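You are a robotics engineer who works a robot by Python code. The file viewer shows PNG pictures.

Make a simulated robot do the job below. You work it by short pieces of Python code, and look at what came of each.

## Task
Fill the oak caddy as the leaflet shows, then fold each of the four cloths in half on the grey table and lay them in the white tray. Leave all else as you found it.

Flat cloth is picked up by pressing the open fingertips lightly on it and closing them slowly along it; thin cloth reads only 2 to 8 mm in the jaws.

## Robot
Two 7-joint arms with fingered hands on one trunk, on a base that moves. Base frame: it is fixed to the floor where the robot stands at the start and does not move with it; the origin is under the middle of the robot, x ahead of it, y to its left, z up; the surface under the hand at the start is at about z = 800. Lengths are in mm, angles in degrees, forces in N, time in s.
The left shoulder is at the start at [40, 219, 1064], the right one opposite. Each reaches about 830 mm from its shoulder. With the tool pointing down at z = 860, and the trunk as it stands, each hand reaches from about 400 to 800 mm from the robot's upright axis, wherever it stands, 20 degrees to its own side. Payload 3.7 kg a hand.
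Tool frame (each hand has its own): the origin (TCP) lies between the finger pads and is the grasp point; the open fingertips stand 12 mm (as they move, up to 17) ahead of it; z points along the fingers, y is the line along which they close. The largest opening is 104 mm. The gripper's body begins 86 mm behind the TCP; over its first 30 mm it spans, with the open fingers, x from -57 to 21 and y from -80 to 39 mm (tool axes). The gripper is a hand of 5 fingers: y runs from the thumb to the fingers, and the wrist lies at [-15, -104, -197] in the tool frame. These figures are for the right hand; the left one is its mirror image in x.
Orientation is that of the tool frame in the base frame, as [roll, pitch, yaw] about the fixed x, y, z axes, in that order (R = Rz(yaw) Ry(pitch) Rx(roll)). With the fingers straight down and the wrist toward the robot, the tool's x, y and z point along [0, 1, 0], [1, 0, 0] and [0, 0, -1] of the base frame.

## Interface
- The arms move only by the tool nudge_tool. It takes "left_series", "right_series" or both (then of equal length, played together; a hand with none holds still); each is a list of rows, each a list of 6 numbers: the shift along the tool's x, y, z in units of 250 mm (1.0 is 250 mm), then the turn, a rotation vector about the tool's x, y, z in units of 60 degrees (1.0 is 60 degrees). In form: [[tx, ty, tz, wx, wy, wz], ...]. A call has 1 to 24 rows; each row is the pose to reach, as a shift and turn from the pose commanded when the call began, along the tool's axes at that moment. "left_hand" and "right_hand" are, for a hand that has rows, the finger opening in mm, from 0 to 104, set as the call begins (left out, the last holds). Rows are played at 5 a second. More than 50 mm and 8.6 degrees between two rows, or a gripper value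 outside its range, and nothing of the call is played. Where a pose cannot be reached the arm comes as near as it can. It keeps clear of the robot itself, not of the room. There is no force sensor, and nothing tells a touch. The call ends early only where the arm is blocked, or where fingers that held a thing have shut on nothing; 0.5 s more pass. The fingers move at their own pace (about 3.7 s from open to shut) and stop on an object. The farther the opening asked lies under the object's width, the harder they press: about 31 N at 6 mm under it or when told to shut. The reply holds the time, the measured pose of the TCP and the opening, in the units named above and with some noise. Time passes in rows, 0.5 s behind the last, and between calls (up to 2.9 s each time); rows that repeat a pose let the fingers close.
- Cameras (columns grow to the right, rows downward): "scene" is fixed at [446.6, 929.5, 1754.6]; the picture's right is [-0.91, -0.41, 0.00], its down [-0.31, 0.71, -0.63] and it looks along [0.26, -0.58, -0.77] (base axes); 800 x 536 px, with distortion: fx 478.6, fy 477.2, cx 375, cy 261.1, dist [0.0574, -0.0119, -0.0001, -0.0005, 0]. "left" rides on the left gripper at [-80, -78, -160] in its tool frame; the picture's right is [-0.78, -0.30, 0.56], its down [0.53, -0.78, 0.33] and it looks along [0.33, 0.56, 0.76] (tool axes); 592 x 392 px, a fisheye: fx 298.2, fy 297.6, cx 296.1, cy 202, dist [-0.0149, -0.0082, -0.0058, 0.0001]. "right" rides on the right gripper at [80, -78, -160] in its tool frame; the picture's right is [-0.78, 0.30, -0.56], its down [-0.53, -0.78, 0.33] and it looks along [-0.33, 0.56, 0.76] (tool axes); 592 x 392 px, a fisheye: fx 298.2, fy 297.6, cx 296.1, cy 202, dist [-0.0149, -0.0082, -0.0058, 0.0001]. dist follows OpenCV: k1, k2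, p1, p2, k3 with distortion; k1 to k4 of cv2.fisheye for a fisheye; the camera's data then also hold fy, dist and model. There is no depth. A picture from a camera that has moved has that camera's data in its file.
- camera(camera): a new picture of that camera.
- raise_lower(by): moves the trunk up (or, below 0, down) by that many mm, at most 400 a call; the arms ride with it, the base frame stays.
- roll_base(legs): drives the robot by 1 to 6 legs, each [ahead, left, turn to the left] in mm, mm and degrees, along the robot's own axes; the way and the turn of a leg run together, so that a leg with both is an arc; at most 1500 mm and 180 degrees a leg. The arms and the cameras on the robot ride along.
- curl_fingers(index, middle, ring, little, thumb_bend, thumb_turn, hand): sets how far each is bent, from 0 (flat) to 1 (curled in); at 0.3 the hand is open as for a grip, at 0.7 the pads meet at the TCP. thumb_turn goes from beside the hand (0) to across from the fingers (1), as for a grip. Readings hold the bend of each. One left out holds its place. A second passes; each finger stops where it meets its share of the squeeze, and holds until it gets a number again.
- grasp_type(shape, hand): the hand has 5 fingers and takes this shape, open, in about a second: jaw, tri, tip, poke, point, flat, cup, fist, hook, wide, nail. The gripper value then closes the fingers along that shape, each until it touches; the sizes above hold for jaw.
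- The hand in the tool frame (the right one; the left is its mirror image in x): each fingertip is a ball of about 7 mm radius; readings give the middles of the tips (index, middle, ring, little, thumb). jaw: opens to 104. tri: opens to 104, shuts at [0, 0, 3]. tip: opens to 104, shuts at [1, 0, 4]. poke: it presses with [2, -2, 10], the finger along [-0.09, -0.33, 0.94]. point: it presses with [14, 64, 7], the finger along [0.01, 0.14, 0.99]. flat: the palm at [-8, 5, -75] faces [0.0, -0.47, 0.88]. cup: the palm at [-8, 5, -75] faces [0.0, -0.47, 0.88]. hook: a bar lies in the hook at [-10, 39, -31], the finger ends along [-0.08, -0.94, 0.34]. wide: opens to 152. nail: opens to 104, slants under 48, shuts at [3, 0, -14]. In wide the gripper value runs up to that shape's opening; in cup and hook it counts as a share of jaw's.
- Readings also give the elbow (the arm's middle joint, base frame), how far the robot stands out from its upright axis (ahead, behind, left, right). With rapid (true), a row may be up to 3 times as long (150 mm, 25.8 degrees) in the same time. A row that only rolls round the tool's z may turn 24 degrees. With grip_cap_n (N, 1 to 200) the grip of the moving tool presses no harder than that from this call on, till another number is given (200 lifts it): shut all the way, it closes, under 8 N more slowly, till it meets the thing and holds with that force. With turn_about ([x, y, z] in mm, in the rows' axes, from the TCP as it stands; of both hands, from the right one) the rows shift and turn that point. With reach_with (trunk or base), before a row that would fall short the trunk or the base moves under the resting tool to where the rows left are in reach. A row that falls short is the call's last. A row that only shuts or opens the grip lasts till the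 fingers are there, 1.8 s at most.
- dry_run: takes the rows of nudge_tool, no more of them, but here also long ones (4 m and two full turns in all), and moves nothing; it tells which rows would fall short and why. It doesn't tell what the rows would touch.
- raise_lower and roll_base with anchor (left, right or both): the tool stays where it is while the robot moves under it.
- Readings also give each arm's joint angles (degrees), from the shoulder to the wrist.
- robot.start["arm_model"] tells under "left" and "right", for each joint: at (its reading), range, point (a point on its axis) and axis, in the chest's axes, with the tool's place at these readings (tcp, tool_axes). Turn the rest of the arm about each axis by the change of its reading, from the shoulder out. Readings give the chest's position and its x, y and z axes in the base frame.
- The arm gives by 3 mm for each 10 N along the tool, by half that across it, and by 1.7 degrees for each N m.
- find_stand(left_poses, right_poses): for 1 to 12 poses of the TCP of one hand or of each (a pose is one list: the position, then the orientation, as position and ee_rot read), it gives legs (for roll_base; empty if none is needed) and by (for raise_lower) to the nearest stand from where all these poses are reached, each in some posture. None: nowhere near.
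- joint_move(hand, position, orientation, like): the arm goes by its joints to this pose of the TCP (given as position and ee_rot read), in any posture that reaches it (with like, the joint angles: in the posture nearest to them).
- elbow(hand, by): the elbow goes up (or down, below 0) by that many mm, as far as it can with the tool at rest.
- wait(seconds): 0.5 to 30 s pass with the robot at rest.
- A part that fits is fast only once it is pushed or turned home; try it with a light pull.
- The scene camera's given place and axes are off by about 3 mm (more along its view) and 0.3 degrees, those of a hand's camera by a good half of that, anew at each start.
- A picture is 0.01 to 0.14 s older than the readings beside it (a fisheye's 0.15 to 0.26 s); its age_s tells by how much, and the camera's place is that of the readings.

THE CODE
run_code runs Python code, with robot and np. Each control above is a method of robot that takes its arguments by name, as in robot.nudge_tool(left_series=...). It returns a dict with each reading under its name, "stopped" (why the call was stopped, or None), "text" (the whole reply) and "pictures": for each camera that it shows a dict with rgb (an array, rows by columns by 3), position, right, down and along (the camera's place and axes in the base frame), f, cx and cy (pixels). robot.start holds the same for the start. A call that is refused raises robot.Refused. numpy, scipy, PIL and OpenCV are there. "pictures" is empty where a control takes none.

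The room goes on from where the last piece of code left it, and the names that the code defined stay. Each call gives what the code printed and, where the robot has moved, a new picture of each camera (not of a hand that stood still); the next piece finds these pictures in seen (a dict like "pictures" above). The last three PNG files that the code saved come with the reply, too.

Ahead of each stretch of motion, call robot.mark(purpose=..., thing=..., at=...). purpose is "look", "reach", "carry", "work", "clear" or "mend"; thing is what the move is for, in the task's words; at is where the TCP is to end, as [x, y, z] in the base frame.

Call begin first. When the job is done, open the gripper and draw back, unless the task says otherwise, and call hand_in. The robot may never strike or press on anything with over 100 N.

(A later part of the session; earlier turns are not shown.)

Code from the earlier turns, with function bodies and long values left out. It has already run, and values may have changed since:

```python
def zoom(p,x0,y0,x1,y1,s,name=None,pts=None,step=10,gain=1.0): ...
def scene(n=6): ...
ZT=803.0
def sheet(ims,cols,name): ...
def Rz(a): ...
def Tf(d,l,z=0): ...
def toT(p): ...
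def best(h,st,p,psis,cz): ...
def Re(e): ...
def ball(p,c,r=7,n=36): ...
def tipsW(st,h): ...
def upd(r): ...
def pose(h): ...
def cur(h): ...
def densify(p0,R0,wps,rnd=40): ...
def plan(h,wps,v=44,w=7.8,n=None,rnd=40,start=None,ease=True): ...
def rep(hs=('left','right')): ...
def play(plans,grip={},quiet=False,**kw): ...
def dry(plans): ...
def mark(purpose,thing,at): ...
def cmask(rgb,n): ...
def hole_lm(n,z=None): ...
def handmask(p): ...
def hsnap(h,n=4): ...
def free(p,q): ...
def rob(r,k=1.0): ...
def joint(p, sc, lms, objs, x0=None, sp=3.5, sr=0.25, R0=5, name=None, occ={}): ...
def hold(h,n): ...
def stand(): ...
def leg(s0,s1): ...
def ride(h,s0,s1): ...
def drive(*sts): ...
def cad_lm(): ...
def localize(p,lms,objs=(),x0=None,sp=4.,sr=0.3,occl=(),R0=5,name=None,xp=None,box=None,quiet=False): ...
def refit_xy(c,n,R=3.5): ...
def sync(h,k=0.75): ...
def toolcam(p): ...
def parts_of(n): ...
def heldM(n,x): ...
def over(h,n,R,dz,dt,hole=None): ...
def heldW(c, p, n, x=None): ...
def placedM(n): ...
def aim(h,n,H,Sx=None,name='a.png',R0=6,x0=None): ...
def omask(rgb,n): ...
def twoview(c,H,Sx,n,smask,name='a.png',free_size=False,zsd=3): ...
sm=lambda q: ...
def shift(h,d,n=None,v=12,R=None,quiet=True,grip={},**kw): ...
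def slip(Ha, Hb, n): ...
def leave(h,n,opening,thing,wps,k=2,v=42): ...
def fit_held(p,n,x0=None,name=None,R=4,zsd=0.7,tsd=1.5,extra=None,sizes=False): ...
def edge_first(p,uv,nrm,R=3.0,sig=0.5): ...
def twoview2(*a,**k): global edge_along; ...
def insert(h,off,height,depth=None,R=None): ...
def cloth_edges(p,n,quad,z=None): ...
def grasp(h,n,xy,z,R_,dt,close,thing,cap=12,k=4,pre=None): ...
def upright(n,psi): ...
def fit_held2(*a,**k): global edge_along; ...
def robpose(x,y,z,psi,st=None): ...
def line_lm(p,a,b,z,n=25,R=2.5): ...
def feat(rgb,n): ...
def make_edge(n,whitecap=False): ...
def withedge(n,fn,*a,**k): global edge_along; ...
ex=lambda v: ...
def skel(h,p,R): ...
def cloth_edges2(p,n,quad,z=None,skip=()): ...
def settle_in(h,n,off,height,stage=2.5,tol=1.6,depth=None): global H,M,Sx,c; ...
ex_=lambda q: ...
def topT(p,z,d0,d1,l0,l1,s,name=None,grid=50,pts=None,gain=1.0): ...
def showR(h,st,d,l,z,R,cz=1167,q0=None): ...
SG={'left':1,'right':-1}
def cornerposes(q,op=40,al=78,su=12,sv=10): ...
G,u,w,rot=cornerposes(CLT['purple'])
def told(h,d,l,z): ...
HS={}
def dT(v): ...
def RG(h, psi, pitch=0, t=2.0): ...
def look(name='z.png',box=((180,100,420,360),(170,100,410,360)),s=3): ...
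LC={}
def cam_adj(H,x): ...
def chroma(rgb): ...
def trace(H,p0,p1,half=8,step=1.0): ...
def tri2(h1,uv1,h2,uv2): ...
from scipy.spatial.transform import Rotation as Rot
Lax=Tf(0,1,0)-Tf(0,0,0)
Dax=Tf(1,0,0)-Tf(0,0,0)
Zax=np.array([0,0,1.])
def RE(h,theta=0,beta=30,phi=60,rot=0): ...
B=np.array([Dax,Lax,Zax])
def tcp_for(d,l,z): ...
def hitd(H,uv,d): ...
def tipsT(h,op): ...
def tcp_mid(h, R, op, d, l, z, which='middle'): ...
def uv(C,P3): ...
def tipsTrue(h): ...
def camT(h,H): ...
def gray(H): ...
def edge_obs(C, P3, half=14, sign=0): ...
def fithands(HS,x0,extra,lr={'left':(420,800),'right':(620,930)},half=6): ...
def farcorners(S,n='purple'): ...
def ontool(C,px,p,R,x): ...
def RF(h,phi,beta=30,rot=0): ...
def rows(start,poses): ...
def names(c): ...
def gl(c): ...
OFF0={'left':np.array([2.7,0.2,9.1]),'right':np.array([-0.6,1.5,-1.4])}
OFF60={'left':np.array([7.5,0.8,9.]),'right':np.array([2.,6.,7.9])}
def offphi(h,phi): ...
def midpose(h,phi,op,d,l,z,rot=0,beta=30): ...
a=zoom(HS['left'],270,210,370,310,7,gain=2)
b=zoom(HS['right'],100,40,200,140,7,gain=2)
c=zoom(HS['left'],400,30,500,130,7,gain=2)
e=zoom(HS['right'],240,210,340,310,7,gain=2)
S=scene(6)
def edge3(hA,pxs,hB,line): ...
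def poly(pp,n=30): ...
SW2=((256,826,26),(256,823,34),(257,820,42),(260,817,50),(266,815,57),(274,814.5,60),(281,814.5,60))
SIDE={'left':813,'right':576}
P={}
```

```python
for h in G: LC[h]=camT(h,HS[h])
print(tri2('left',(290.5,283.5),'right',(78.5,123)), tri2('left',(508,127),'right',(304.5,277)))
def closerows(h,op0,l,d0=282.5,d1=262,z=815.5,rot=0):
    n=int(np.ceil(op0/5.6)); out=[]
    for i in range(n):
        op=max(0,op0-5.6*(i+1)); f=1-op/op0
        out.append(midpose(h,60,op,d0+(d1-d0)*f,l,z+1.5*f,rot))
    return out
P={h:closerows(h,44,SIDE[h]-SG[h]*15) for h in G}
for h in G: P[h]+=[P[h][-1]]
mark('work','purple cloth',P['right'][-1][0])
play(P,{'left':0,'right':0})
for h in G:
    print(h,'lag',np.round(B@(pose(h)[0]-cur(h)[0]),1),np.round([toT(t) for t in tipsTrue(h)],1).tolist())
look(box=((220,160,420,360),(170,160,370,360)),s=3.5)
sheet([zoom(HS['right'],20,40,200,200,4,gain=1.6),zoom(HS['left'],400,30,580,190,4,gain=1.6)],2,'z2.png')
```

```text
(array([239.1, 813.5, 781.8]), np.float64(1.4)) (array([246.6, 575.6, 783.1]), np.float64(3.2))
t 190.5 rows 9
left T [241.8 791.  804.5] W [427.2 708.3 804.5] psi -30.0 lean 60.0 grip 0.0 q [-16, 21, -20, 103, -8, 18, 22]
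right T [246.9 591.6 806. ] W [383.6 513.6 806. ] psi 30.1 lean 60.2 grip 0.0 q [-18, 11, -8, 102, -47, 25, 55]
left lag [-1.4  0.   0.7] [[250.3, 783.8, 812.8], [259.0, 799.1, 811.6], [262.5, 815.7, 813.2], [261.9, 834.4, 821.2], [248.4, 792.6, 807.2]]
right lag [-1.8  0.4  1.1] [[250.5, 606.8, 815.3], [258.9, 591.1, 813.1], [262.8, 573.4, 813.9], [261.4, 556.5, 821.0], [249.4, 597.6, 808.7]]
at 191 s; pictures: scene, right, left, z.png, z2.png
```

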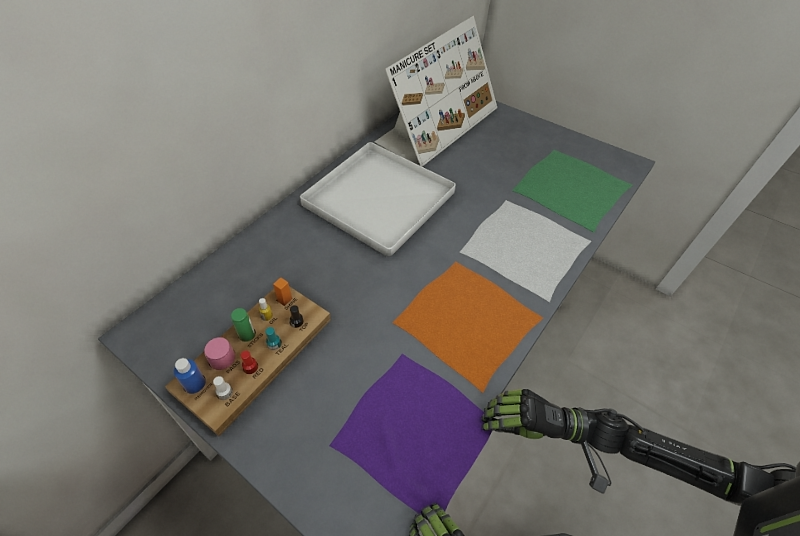

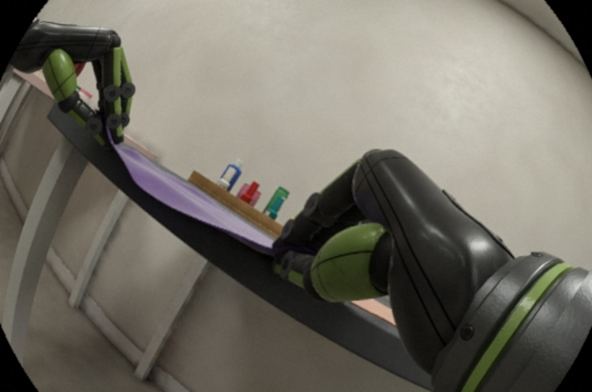

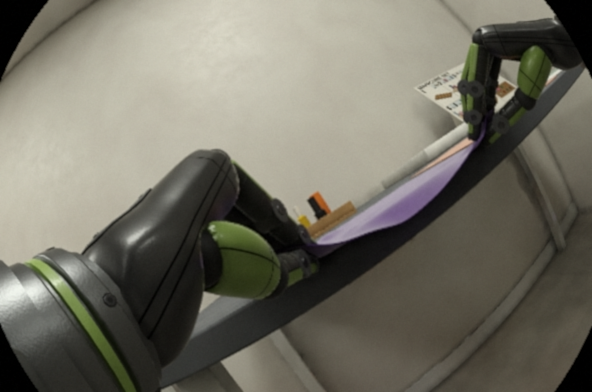

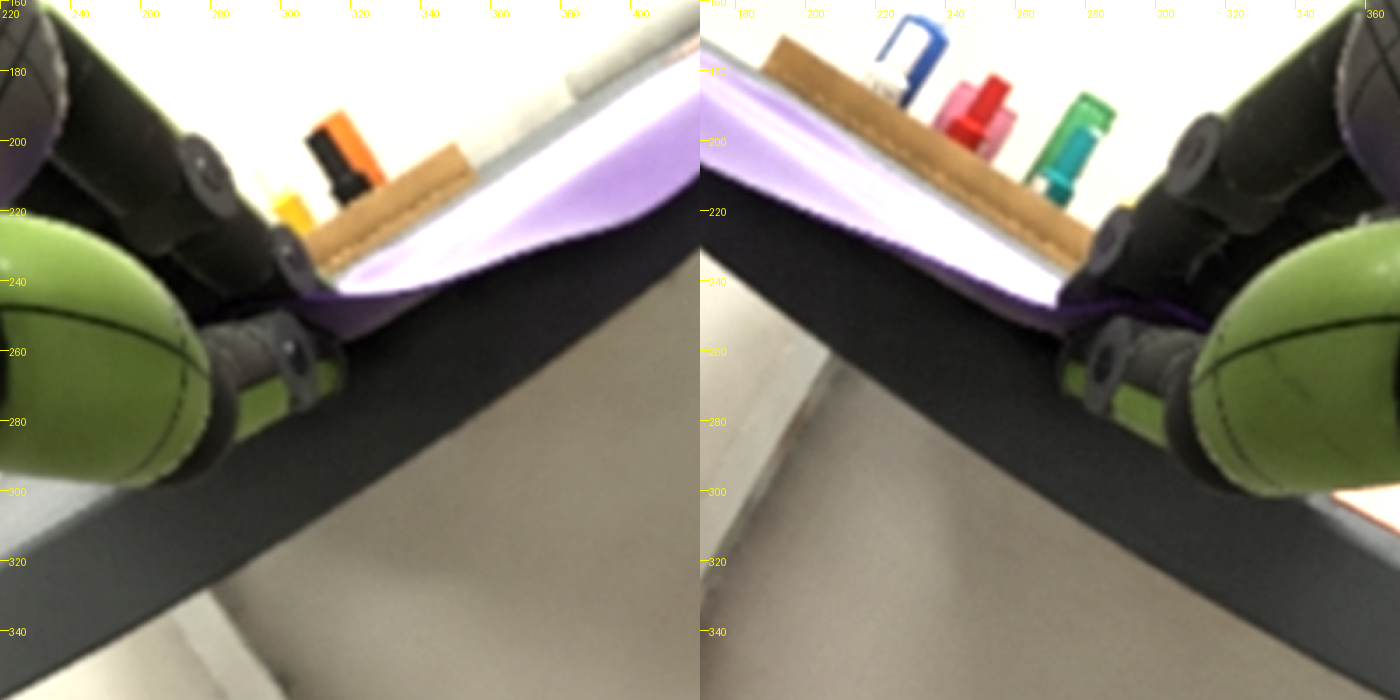

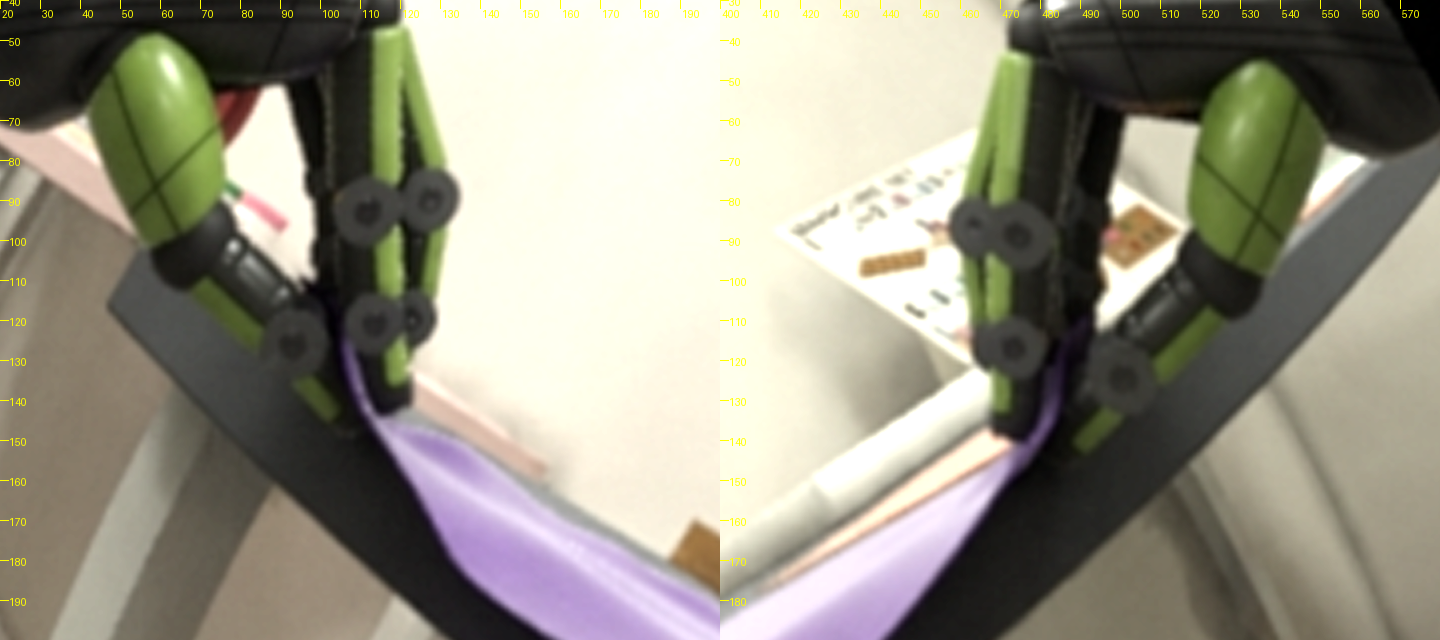

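```python
P={}
for h in G:
    p,R=cur(h)
    P[h]=[(p-Dax*a+Zax*b+Lax*SG[h]*c,R) for a,b,c in ((3,4,0),(14,10,1),(30,16,2),(48,22,2),(60,26,2),(64,27,2))]
mark('work','purple cloth',P['right'][-1][0])
play(P)
look(box=((220,100,480,360),(110,100,370,360)),s=2.7)
S=scene(6); topT(S,ZT,130,500,520,880,2.5,'top.png',gain=1.8)
```

```text
t 192.7 rows 6
left T [177.9 792.4 832. ] W [365.6 725.2 832. ] psi -30.0 lean 60.1 grip 0.0 q [-28, 22, -17, 115, -9, 17, 20]
right T [183.3 589.8 832.6] W [321.5 527.4 832.6] psi 30.3 lean 60.1 grip 0.0 q [-30, 12, -7, 115, -46, 23, 54]
at 193 s; pictures: scene, right, left, z.png, top.png
```

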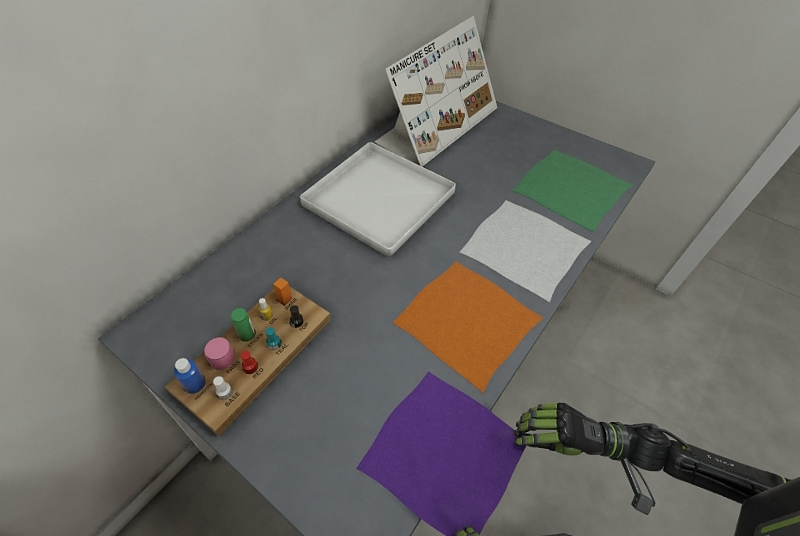

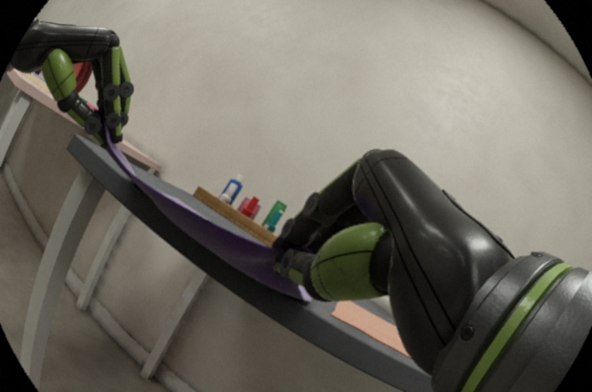

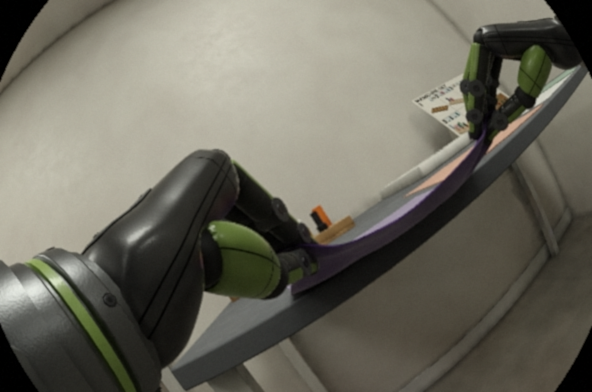

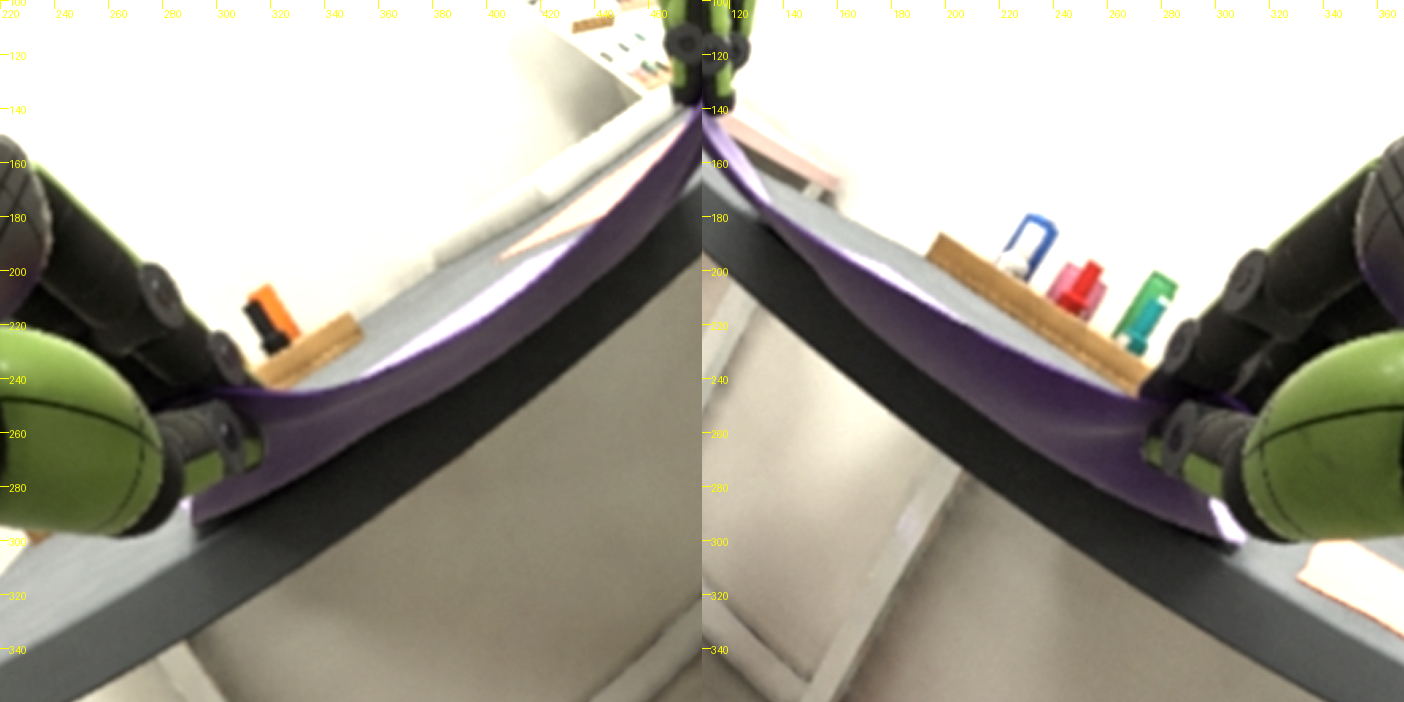

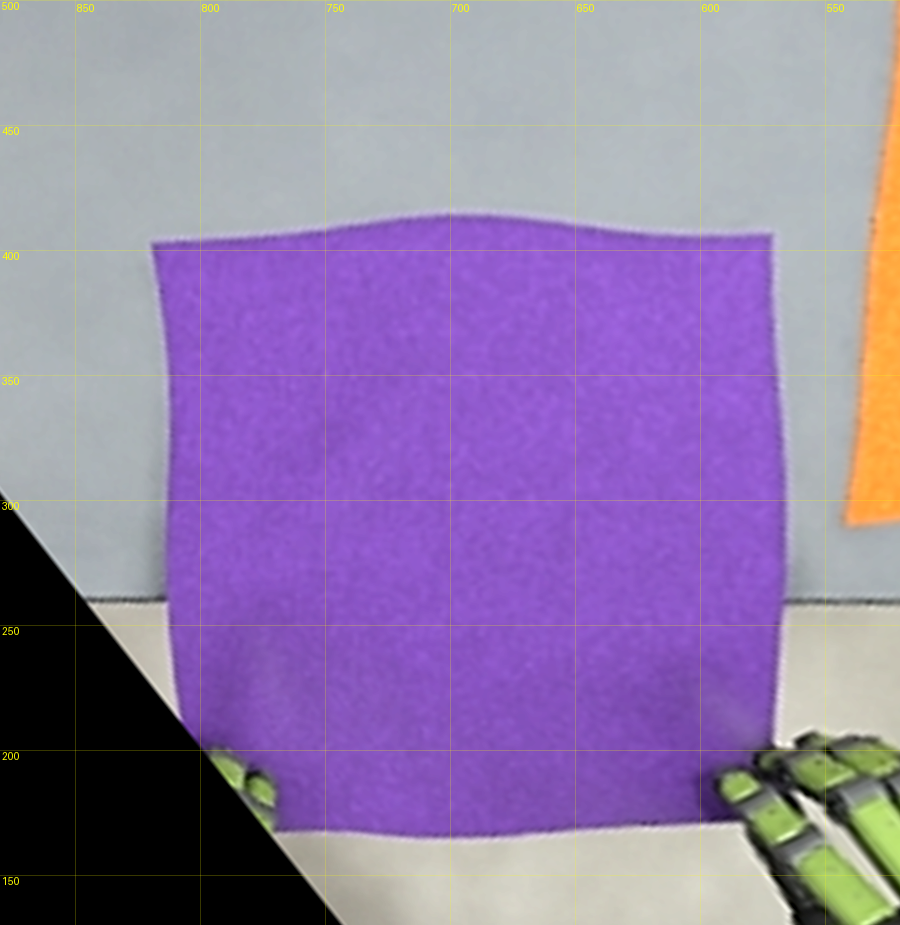

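```python
def offth(h,th): 
    f=np.clip(th/60,0,1); return OFF60[h]*(1-f)+OFF0[h]*f
def foldpose(h,th,d,l,z,rot=0):
    o=offth(h,th); return (Tf(d-o[0],l-o[1],z-o[2]),RE(h,th,rot=rot))
def foldarc(h,p0,dend,lend,zend=834,thend=90,n=13,top=900,th0=0,rot0=0,rot1=0):
    out=[]
    for i in range(1,n+1):
        f=i/n; e=0.5*f+0.5*(0.5-0.5*np.cos(np.pi*f))
        a0=np.arcsin(np.clip((p0[2]-806)/(top-806),0,1)); a1=np.pi-np.arcsin((zend-806)/(top-806)); a=a0+(a1-a0)*e
        d=p0[0]+(dend-p0[0])*(np.cos(a0)-np.cos(a))/(np.cos(a0)-np.cos(a1)); z=806+(top-806)*np.sin(a)
        out.append(foldpose(h,th0+(thend-th0)*min(1,i/(n-1)),d,p0[1]+(lend-p0[1])*f,z,rot0+(rot1-rot0)*f))
    return out
P={}
for h,dend,lend in (('left',386,797),('right',389,595)):
    p0=toT(cur(h)[0]+B.T@OFF60[h]); print(h,np.round(p0,1))
    P[h]=foldarc(h,p0,dend,lend)
print(np.round([toT(p) for p,R in P['left']]).tolist())
dry(P)
```

```text
left [186.7 793.8 839.8]
right [186.7 595.2 839.8]
[[185.0, 793.0, 841.0], [194.0, 794.0, 853.0], [207.0, 794.0, 866.0], [224.0, 794.0, 878.0], [247.0, 795.0, 888.0], [272.0, 795.0, 892.0], [298.0, 795.0, 892.0], [323.0, 796.0, 886.0], [344.0, 796.0, 876.0], [360.0, 796.0, 863.0], [372.0, 796.0, 850.0], [379.0, 797.0, 837.0], [383.0, 797.0, 828.0]]
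every row is in reach
left fingertips at the last pose, as now bent (base frame): [[563.0, 672.0, 828.0], [565.0, 687.0, 819.0], [570.0, 702.0, 815.0], [583.0, 719.0, 816.0], [558.0, 681.0, 829.0]]
right fingertips at the last pose, as now bent (base frame): [[525.0, 489.0, 835.0], [517.0, 473.0, 828.0], [515.0, 458.0, 823.0], [518.0, 440.0, 824.0], [516.0, 483.0, 836.0]]
at 193 s; pictures: scene
```

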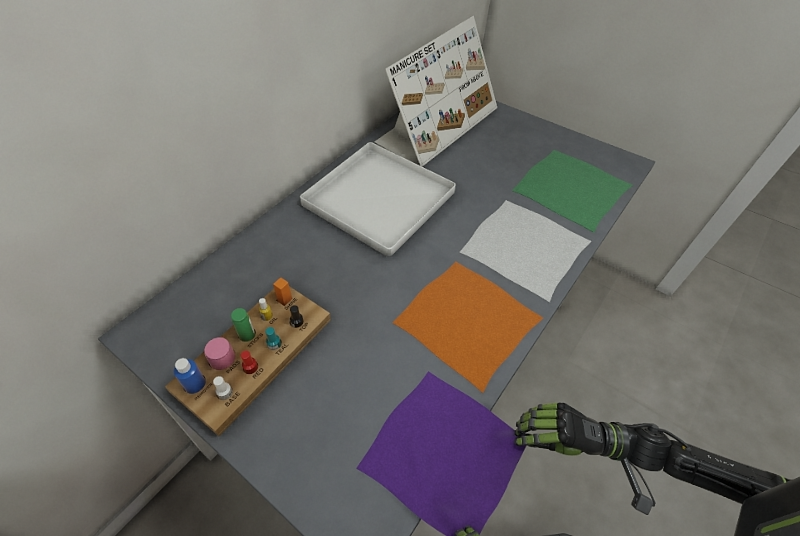

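```python
P={}
for h,dend,lend in (('left',386,797),('right',389,595)):
    p0=toT(cur(h)[0]+B.T@OFF60[h]); P[h]=foldarc(h,p0,dend,lend,top=905)
mark('work','purple cloth',P['right'][-1][0])
play(P)
OFF=dict(OFF0)
for h in G: hsnap(h,1); HS[h]=hsnap(h,4); LC[h]=camT(h,HS[h])
S=scene(6); topT(S,ZT,200,500,520,880,2.5,'top.png',gain=1.8)
sheet([topT(LC['left'],806,230,450,680,860,4,None,grid=25,gain=2),topT(LC['right'],806,230,450,530,710,4,None,grid=25,gain=2)],2,'z.png')
```

```text
t 196.6 rows 13
left T [382.  796.8 828.5] W [564.6 679.7 828.5] psi -15.9 lean 41.4 grip 0.0 q [52, 19, -39, 58, 66, -79, 20]
right T [389.9 593.5 835.3] W [522.7 480.6 835.3] psi 15.8 lean 41.3 grip 0.0 q [63, 25, -63, 56, 87, -69, 22]
at 197 s; pictures: scene, right, left, top.png, z.png
```

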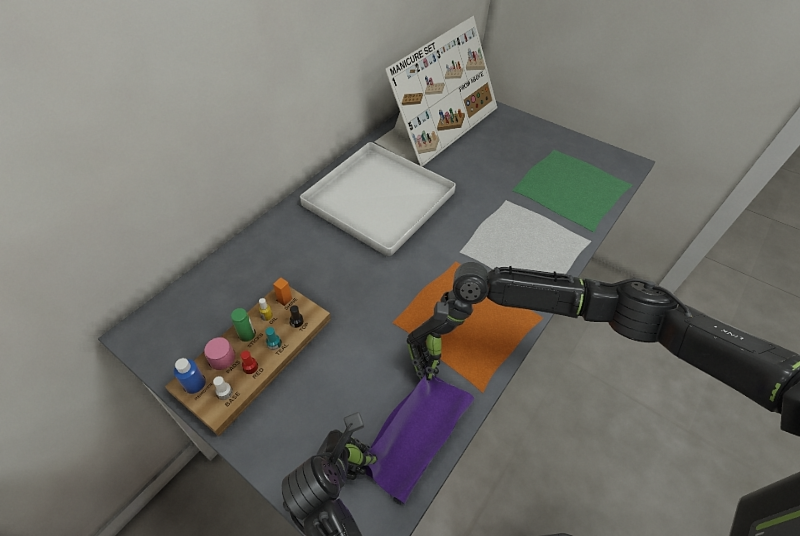

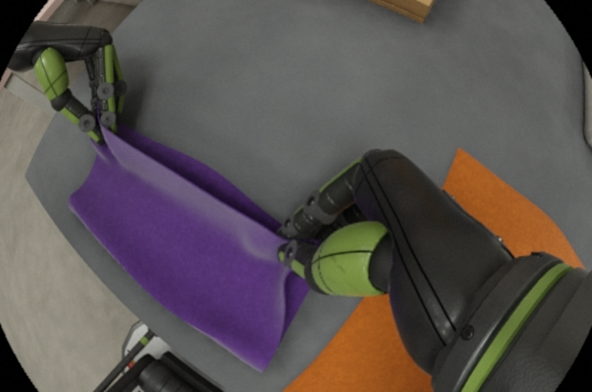

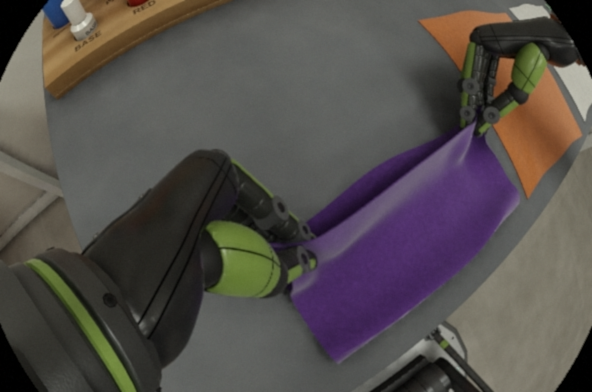

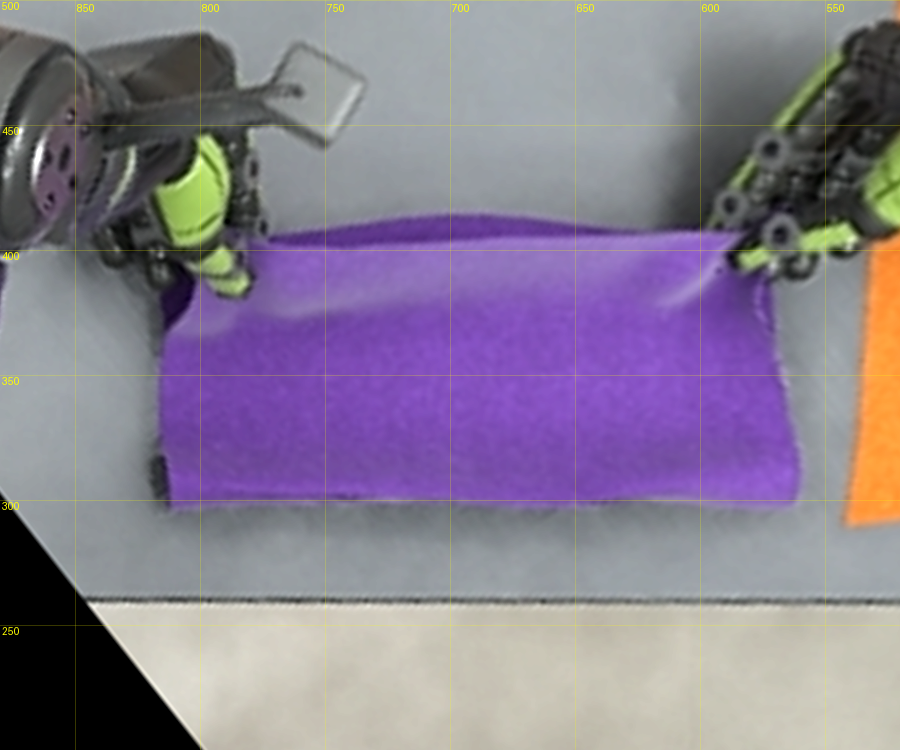

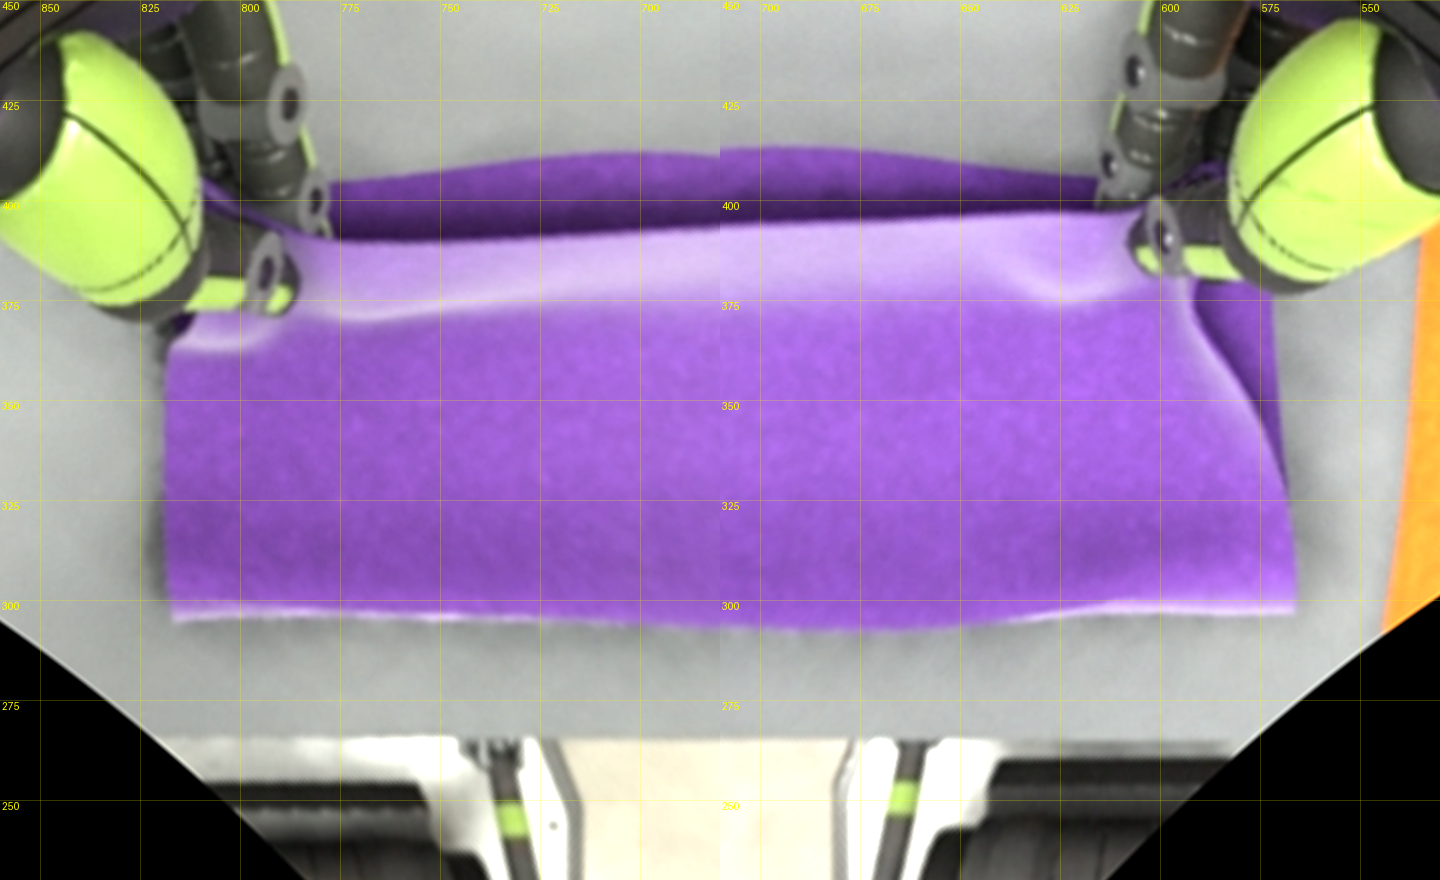

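```python
P={}
for h in G:
    p,R=cur(h)
    P[h]=[(p+Dax*a+Zax*b,Rot.from_rotvec(Lax*np.radians(t)).as_matrix()@R) for a,b,t in ((0,0,0),(0,1,0),(3,2,0),(10,4,0),(19,10,-3),(24,22,-9),(22,38,-16))]
mark('clear','purple cloth',P['right'][-1][0])
play(P,{'left':22,'right':22})
for h in G: hsnap(h,1); HS[h]=hsnap(h,4); LC[h]=camT(h,HS[h])
S=scene(6); topT(S,ZT,200,500,520,880,2.5,'top.png',gain=1.8)
sheet([topT(LC['left'],806,230,450,680,860,4,None,grid=25,gain=2),topT(LC['right'],806,230,450,530,710,4,None,grid=25,gain=2)],2,'z.png')
zoom(S,350,440,440,520,10,'s.png',gain=2)
```

```text
! left off by [-2.   0.   1.5] 0.1 deg
  ! right off by [-1.9  1.3  2.1] 0.2 deg
t 199.8 rows 7
left T [403.3 796.4 867. ] W [585.2 674.1 867. ] psi -14.7 lean 30.8 grip 22.2 q [49, 23, -37, 72, 62, -71, 22]
right T [409.5 594.3 875.5] W [541.9 476.6 875.5] psi 14.5 lean 30.9 grip 23.7 q [63, 32, -64, 71, 80, -58, 27]
at 200 s; pictures: scene, right, left, top.png, z.png, s.png
```

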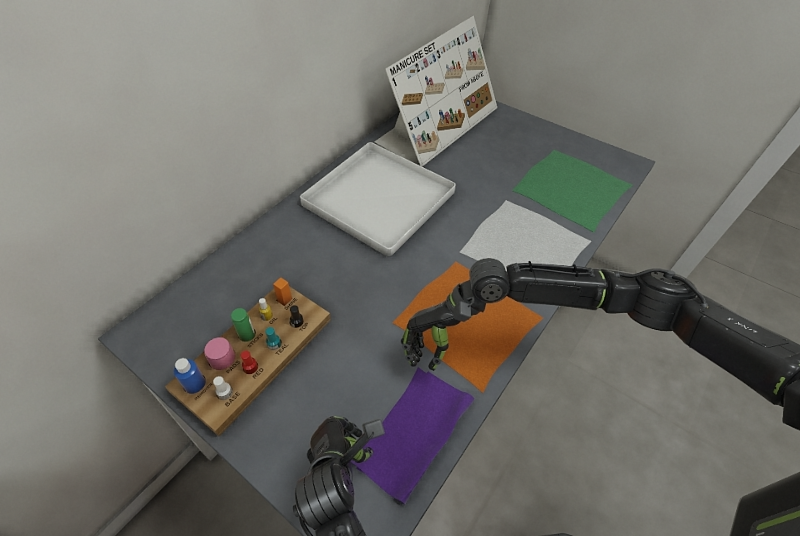

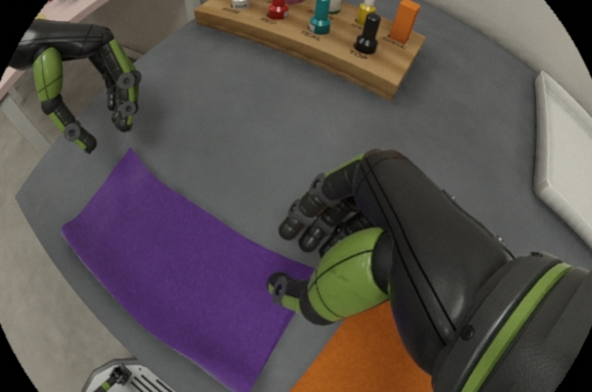

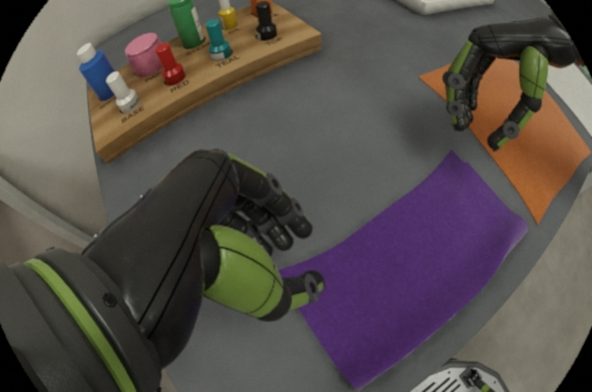

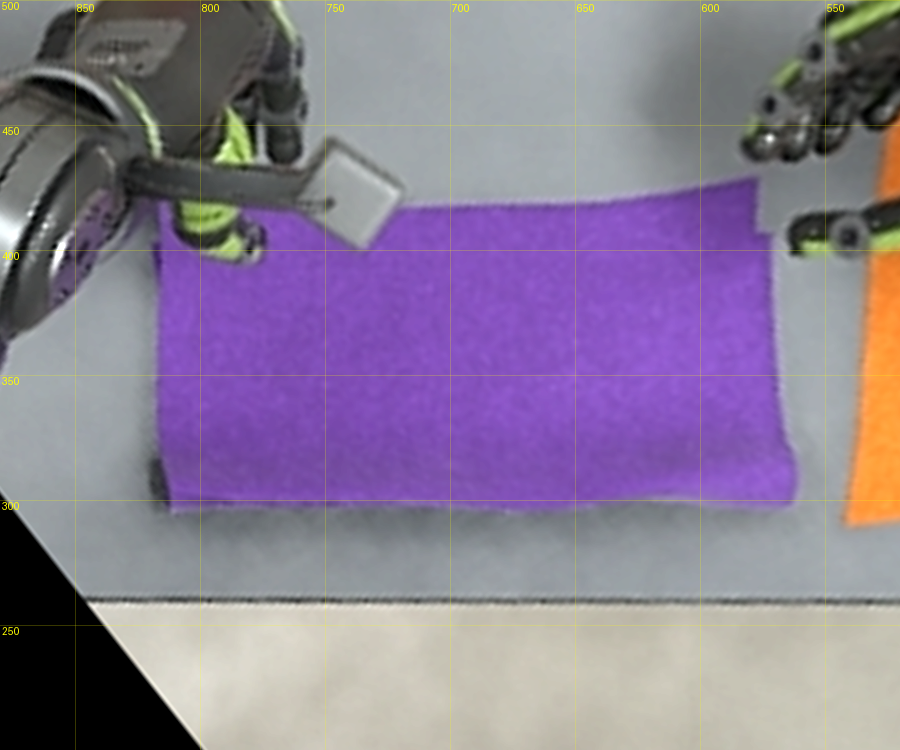

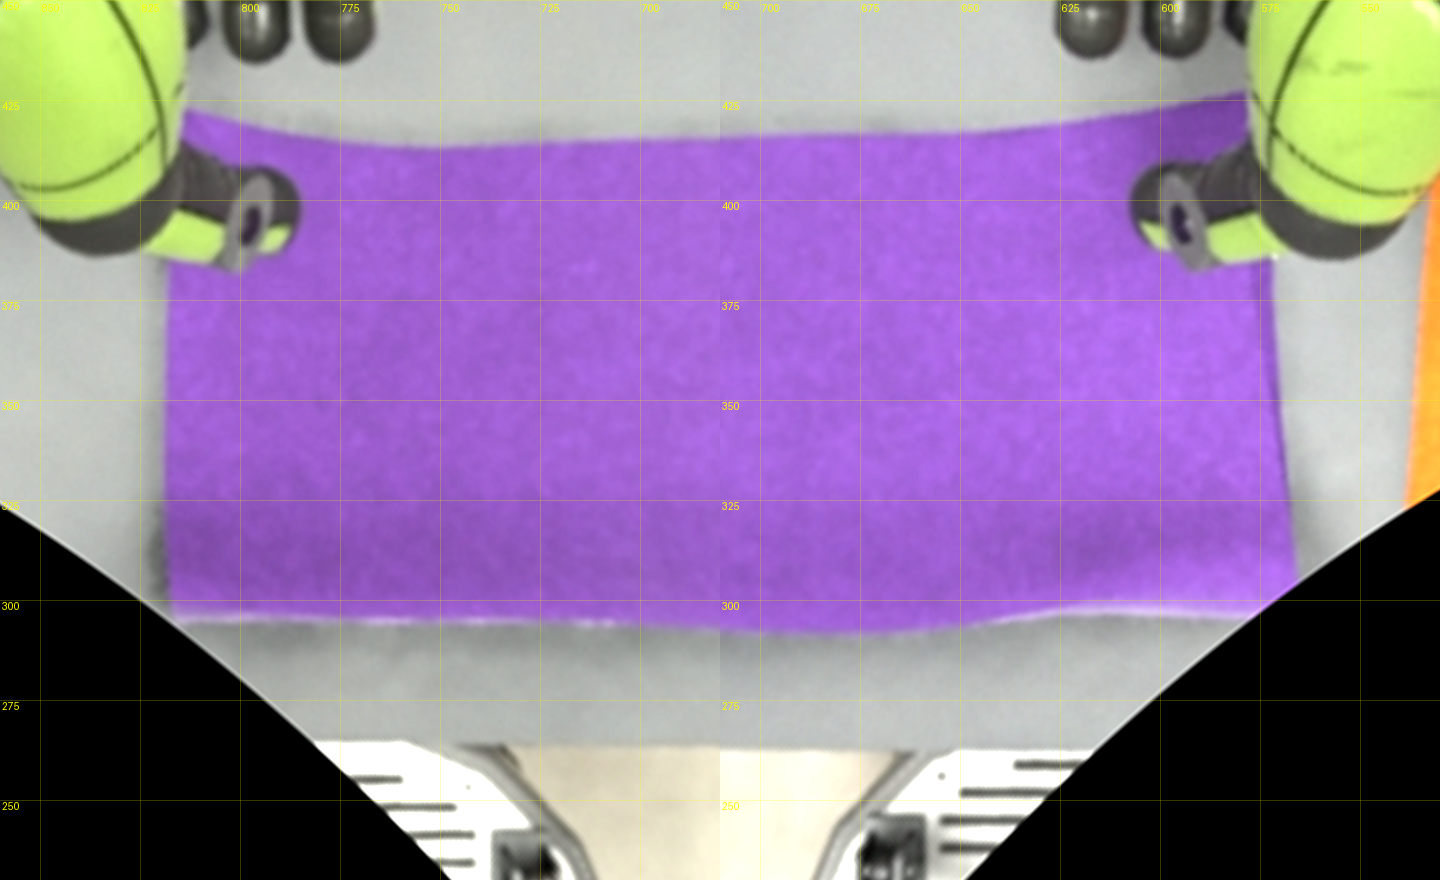

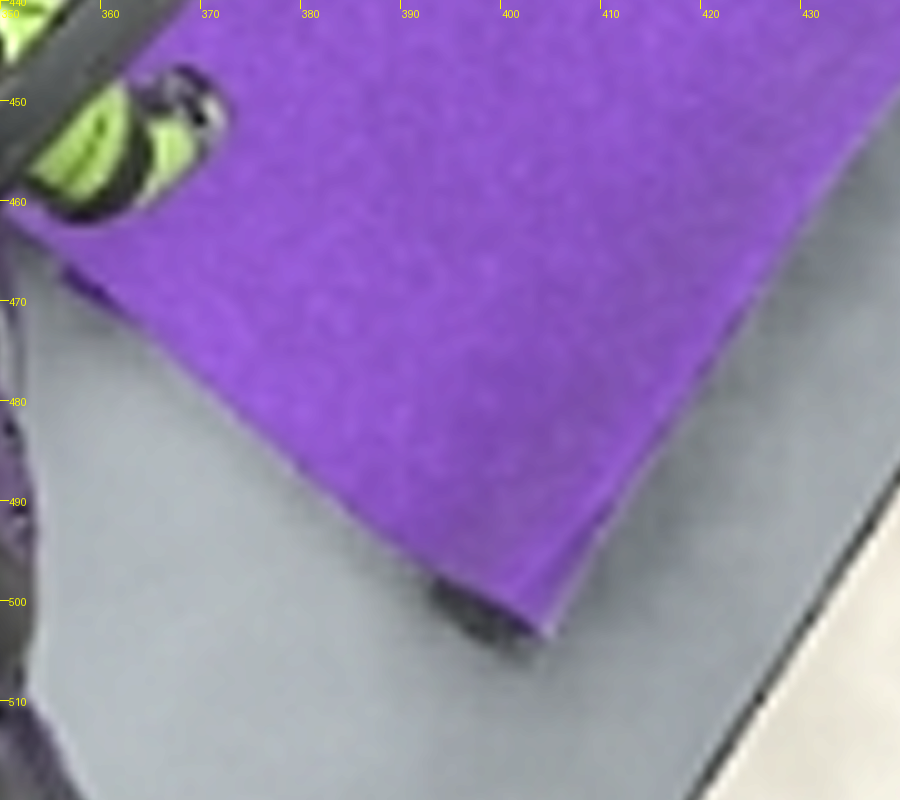

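```python
Z0={'left':806.6,'right':813.4}
def strokepose(h,d,l,dz,op=45,rot=0):
    p,R=midpose(h,0,op,d,l,810,rot); p[2]=Z0[h]+dz; return (p,R)
def stroke(h,d0,d1,l,l1=None,op=45,rot=0,dz=0):
    l1=l if l1 is None else l1
    n=max(4,int(np.ceil(abs(d0-d1)/11))+1); fs=[0.5*(i/n)+0.5*(0.5-0.5*np.cos(np.pi*i/n)) for i in range(n+1)]
    return [strokepose(h,d0,l,dz+4,op,rot)]+[strokepose(h,d0+(d1-d0)*f,l+(l1-l)*f,dz,op,rot) for f in fs]
LS={'left':794,'right':590}
A={h:plan(h,[strokepose(h,342,LS[h],22)]) for h in G}; n=max(len(v) for v in A.values())
P={h:plan(h,[strokepose(h,342,LS[h],22)],n=n,ease=False)+[strokepose(h,341,LS[h],11)]+stroke(h,340,340-58,LS[h],dz=0.3) for h in G}
dry(P)
mark('reach','purple cloth',P['right'][-1][0])
play(P,{'left':45,'right':45})
for h in G:
    print(h,'lag',np.round(B@(pose(h)[0]-cur(h)[0]),1))
    hsnap(h,1); HS[h]=hsnap(h,4); LC[h]=camT(h,HS[h])
S=scene(6); topT(S,ZT,180,450,520,880,2.5,'top.png',gain=1.8)
sheet([topT(LC['left'],806,200,400,680,860,4,None,grid=25,gain=2),topT(LC['right'],806,200,400,530,710,4,None,grid=25,gain=2)],2,'z.png')
```

```text
every row is in reach
left fingertips at the last pose, as now bent (base frame): [[444.0, 697.0, 804.0], [455.0, 710.0, 804.0], [467.0, 722.0, 808.0], [478.0, 731.0, 821.0], [421.0, 728.0, 805.0]]
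right fingertips at the last pose, as now bent (base frame): [[401.0, 516.0, 811.0], [405.0, 499.0, 811.0], [410.0, 483.0, 815.0], [417.0, 469.0, 827.0], [367.0, 500.0, 812.0]]
  ! right off by [-1.9  1.7  2.1] 0.1 deg
t 204.2 rows 16
left T [247.1 799.  808.3] W [434.3 714.7 808.3] psi -30.0 lean 0.1 grip 44.4 q [30, 38, -51, 117, 31, -70, 28]
right T [249.3 584.4 815.8] W [384.2 506.1 815.8] psi 30.1 lean 0.1 grip 45.6 q [51, 48, -76, 118, 35, -60, 44]
left lag [-1.1 -0.1  1.4]
right lag [-2.2  1.2  2.1]
at 204 s; pictures: scene, right, left, top.png, z.png
```

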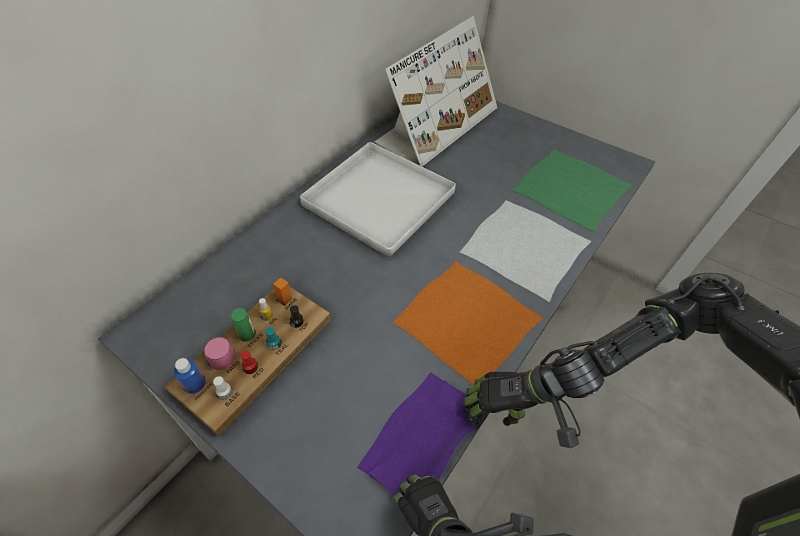

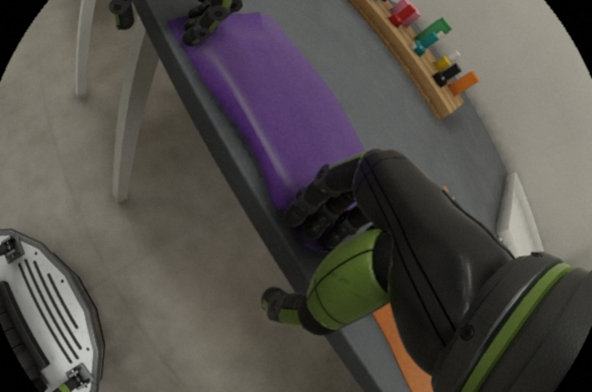

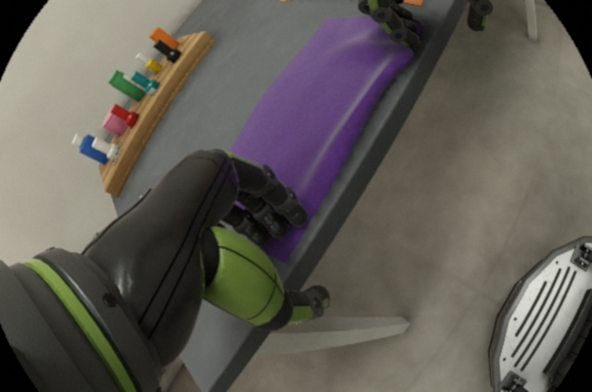

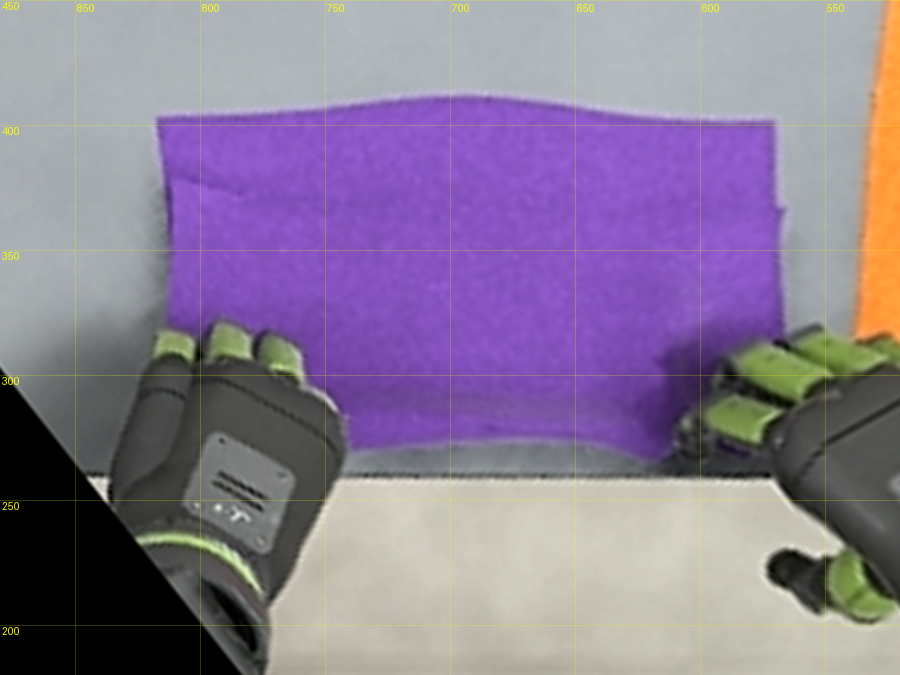

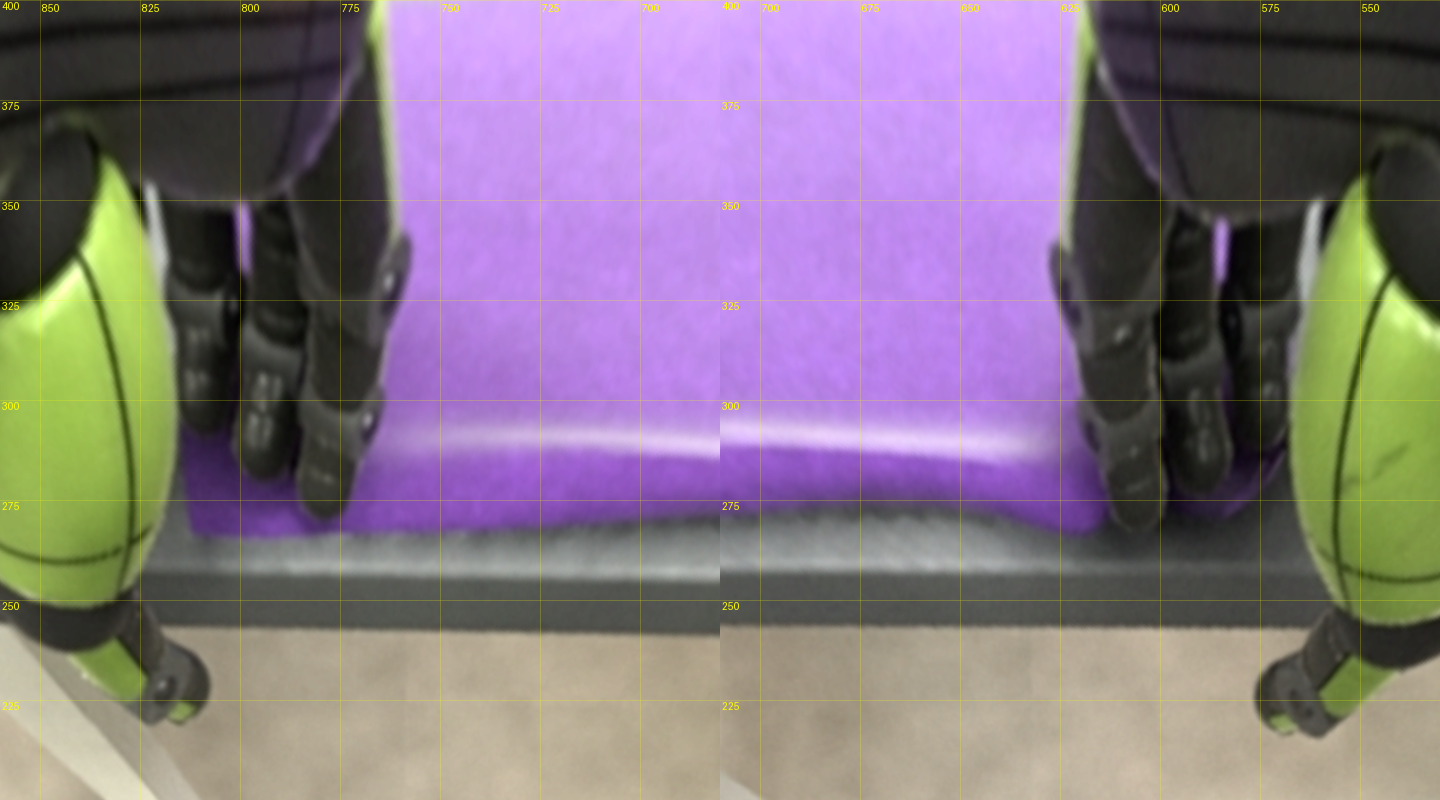

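```python
for h in G: sync(h)
print({h:np.round(B@(pose(h)[0]-cur(h)[0]),1) for h in G})
P={}
for h in G:
    up=7 if h=='left' else 2.4
    P[h]=[strokepose(h,282,LS[h],up),strokepose(h,291,LS[h],up),strokepose(h,293,LS[h],2.4)]+[strokepose(h,d,LS[h],-0.3) for d in (293,290,283,275,268,264)]
mark('mend','purple cloth',P['right'][-1][0])
play(P)
for h in G:
    print(h,'lag',np.round(B@(pose(h)[0]-cur(h)[0]),1))
    hsnap(h,1); HS[h]=hsnap(h,4); LC[h]=camT(h,HS[h])
S=scene(6); topT(S,ZT,180,450,520,880,2.5,'top.png',gain=1.8)
sheet([topT(LC['left'],806,200,400,680,860,4,None,grid=25,gain=2),topT(LC['right'],806,200,400,530,710,4,None,grid=25,gain=2)],2,'z.png')
```

```text
{'left': array([-0.3, -0. ,  0.4]), 'right': array([-0.6,  0.3,  0.5])}
t 206.5 rows 9
left T [231.1 798.3 807.8] W [418.6 718.  807.8] psi -30.0 lean 0.4 grip 45.0 q [28, 39, -51, 120, 29, -70, 30]
right T [235.  583.1 814.7] W [370.  508.3 814.7] psi 30.0 lean 0.5 grip 45.9 q [50, 49, -77, 121, 32, -60, 47]
left lag [ 0.8 -0.7  1.5]
right lag [ 1.5 -0.2  1.6]
at 207 s; pictures: scene, right, left, top.png, z.png
```

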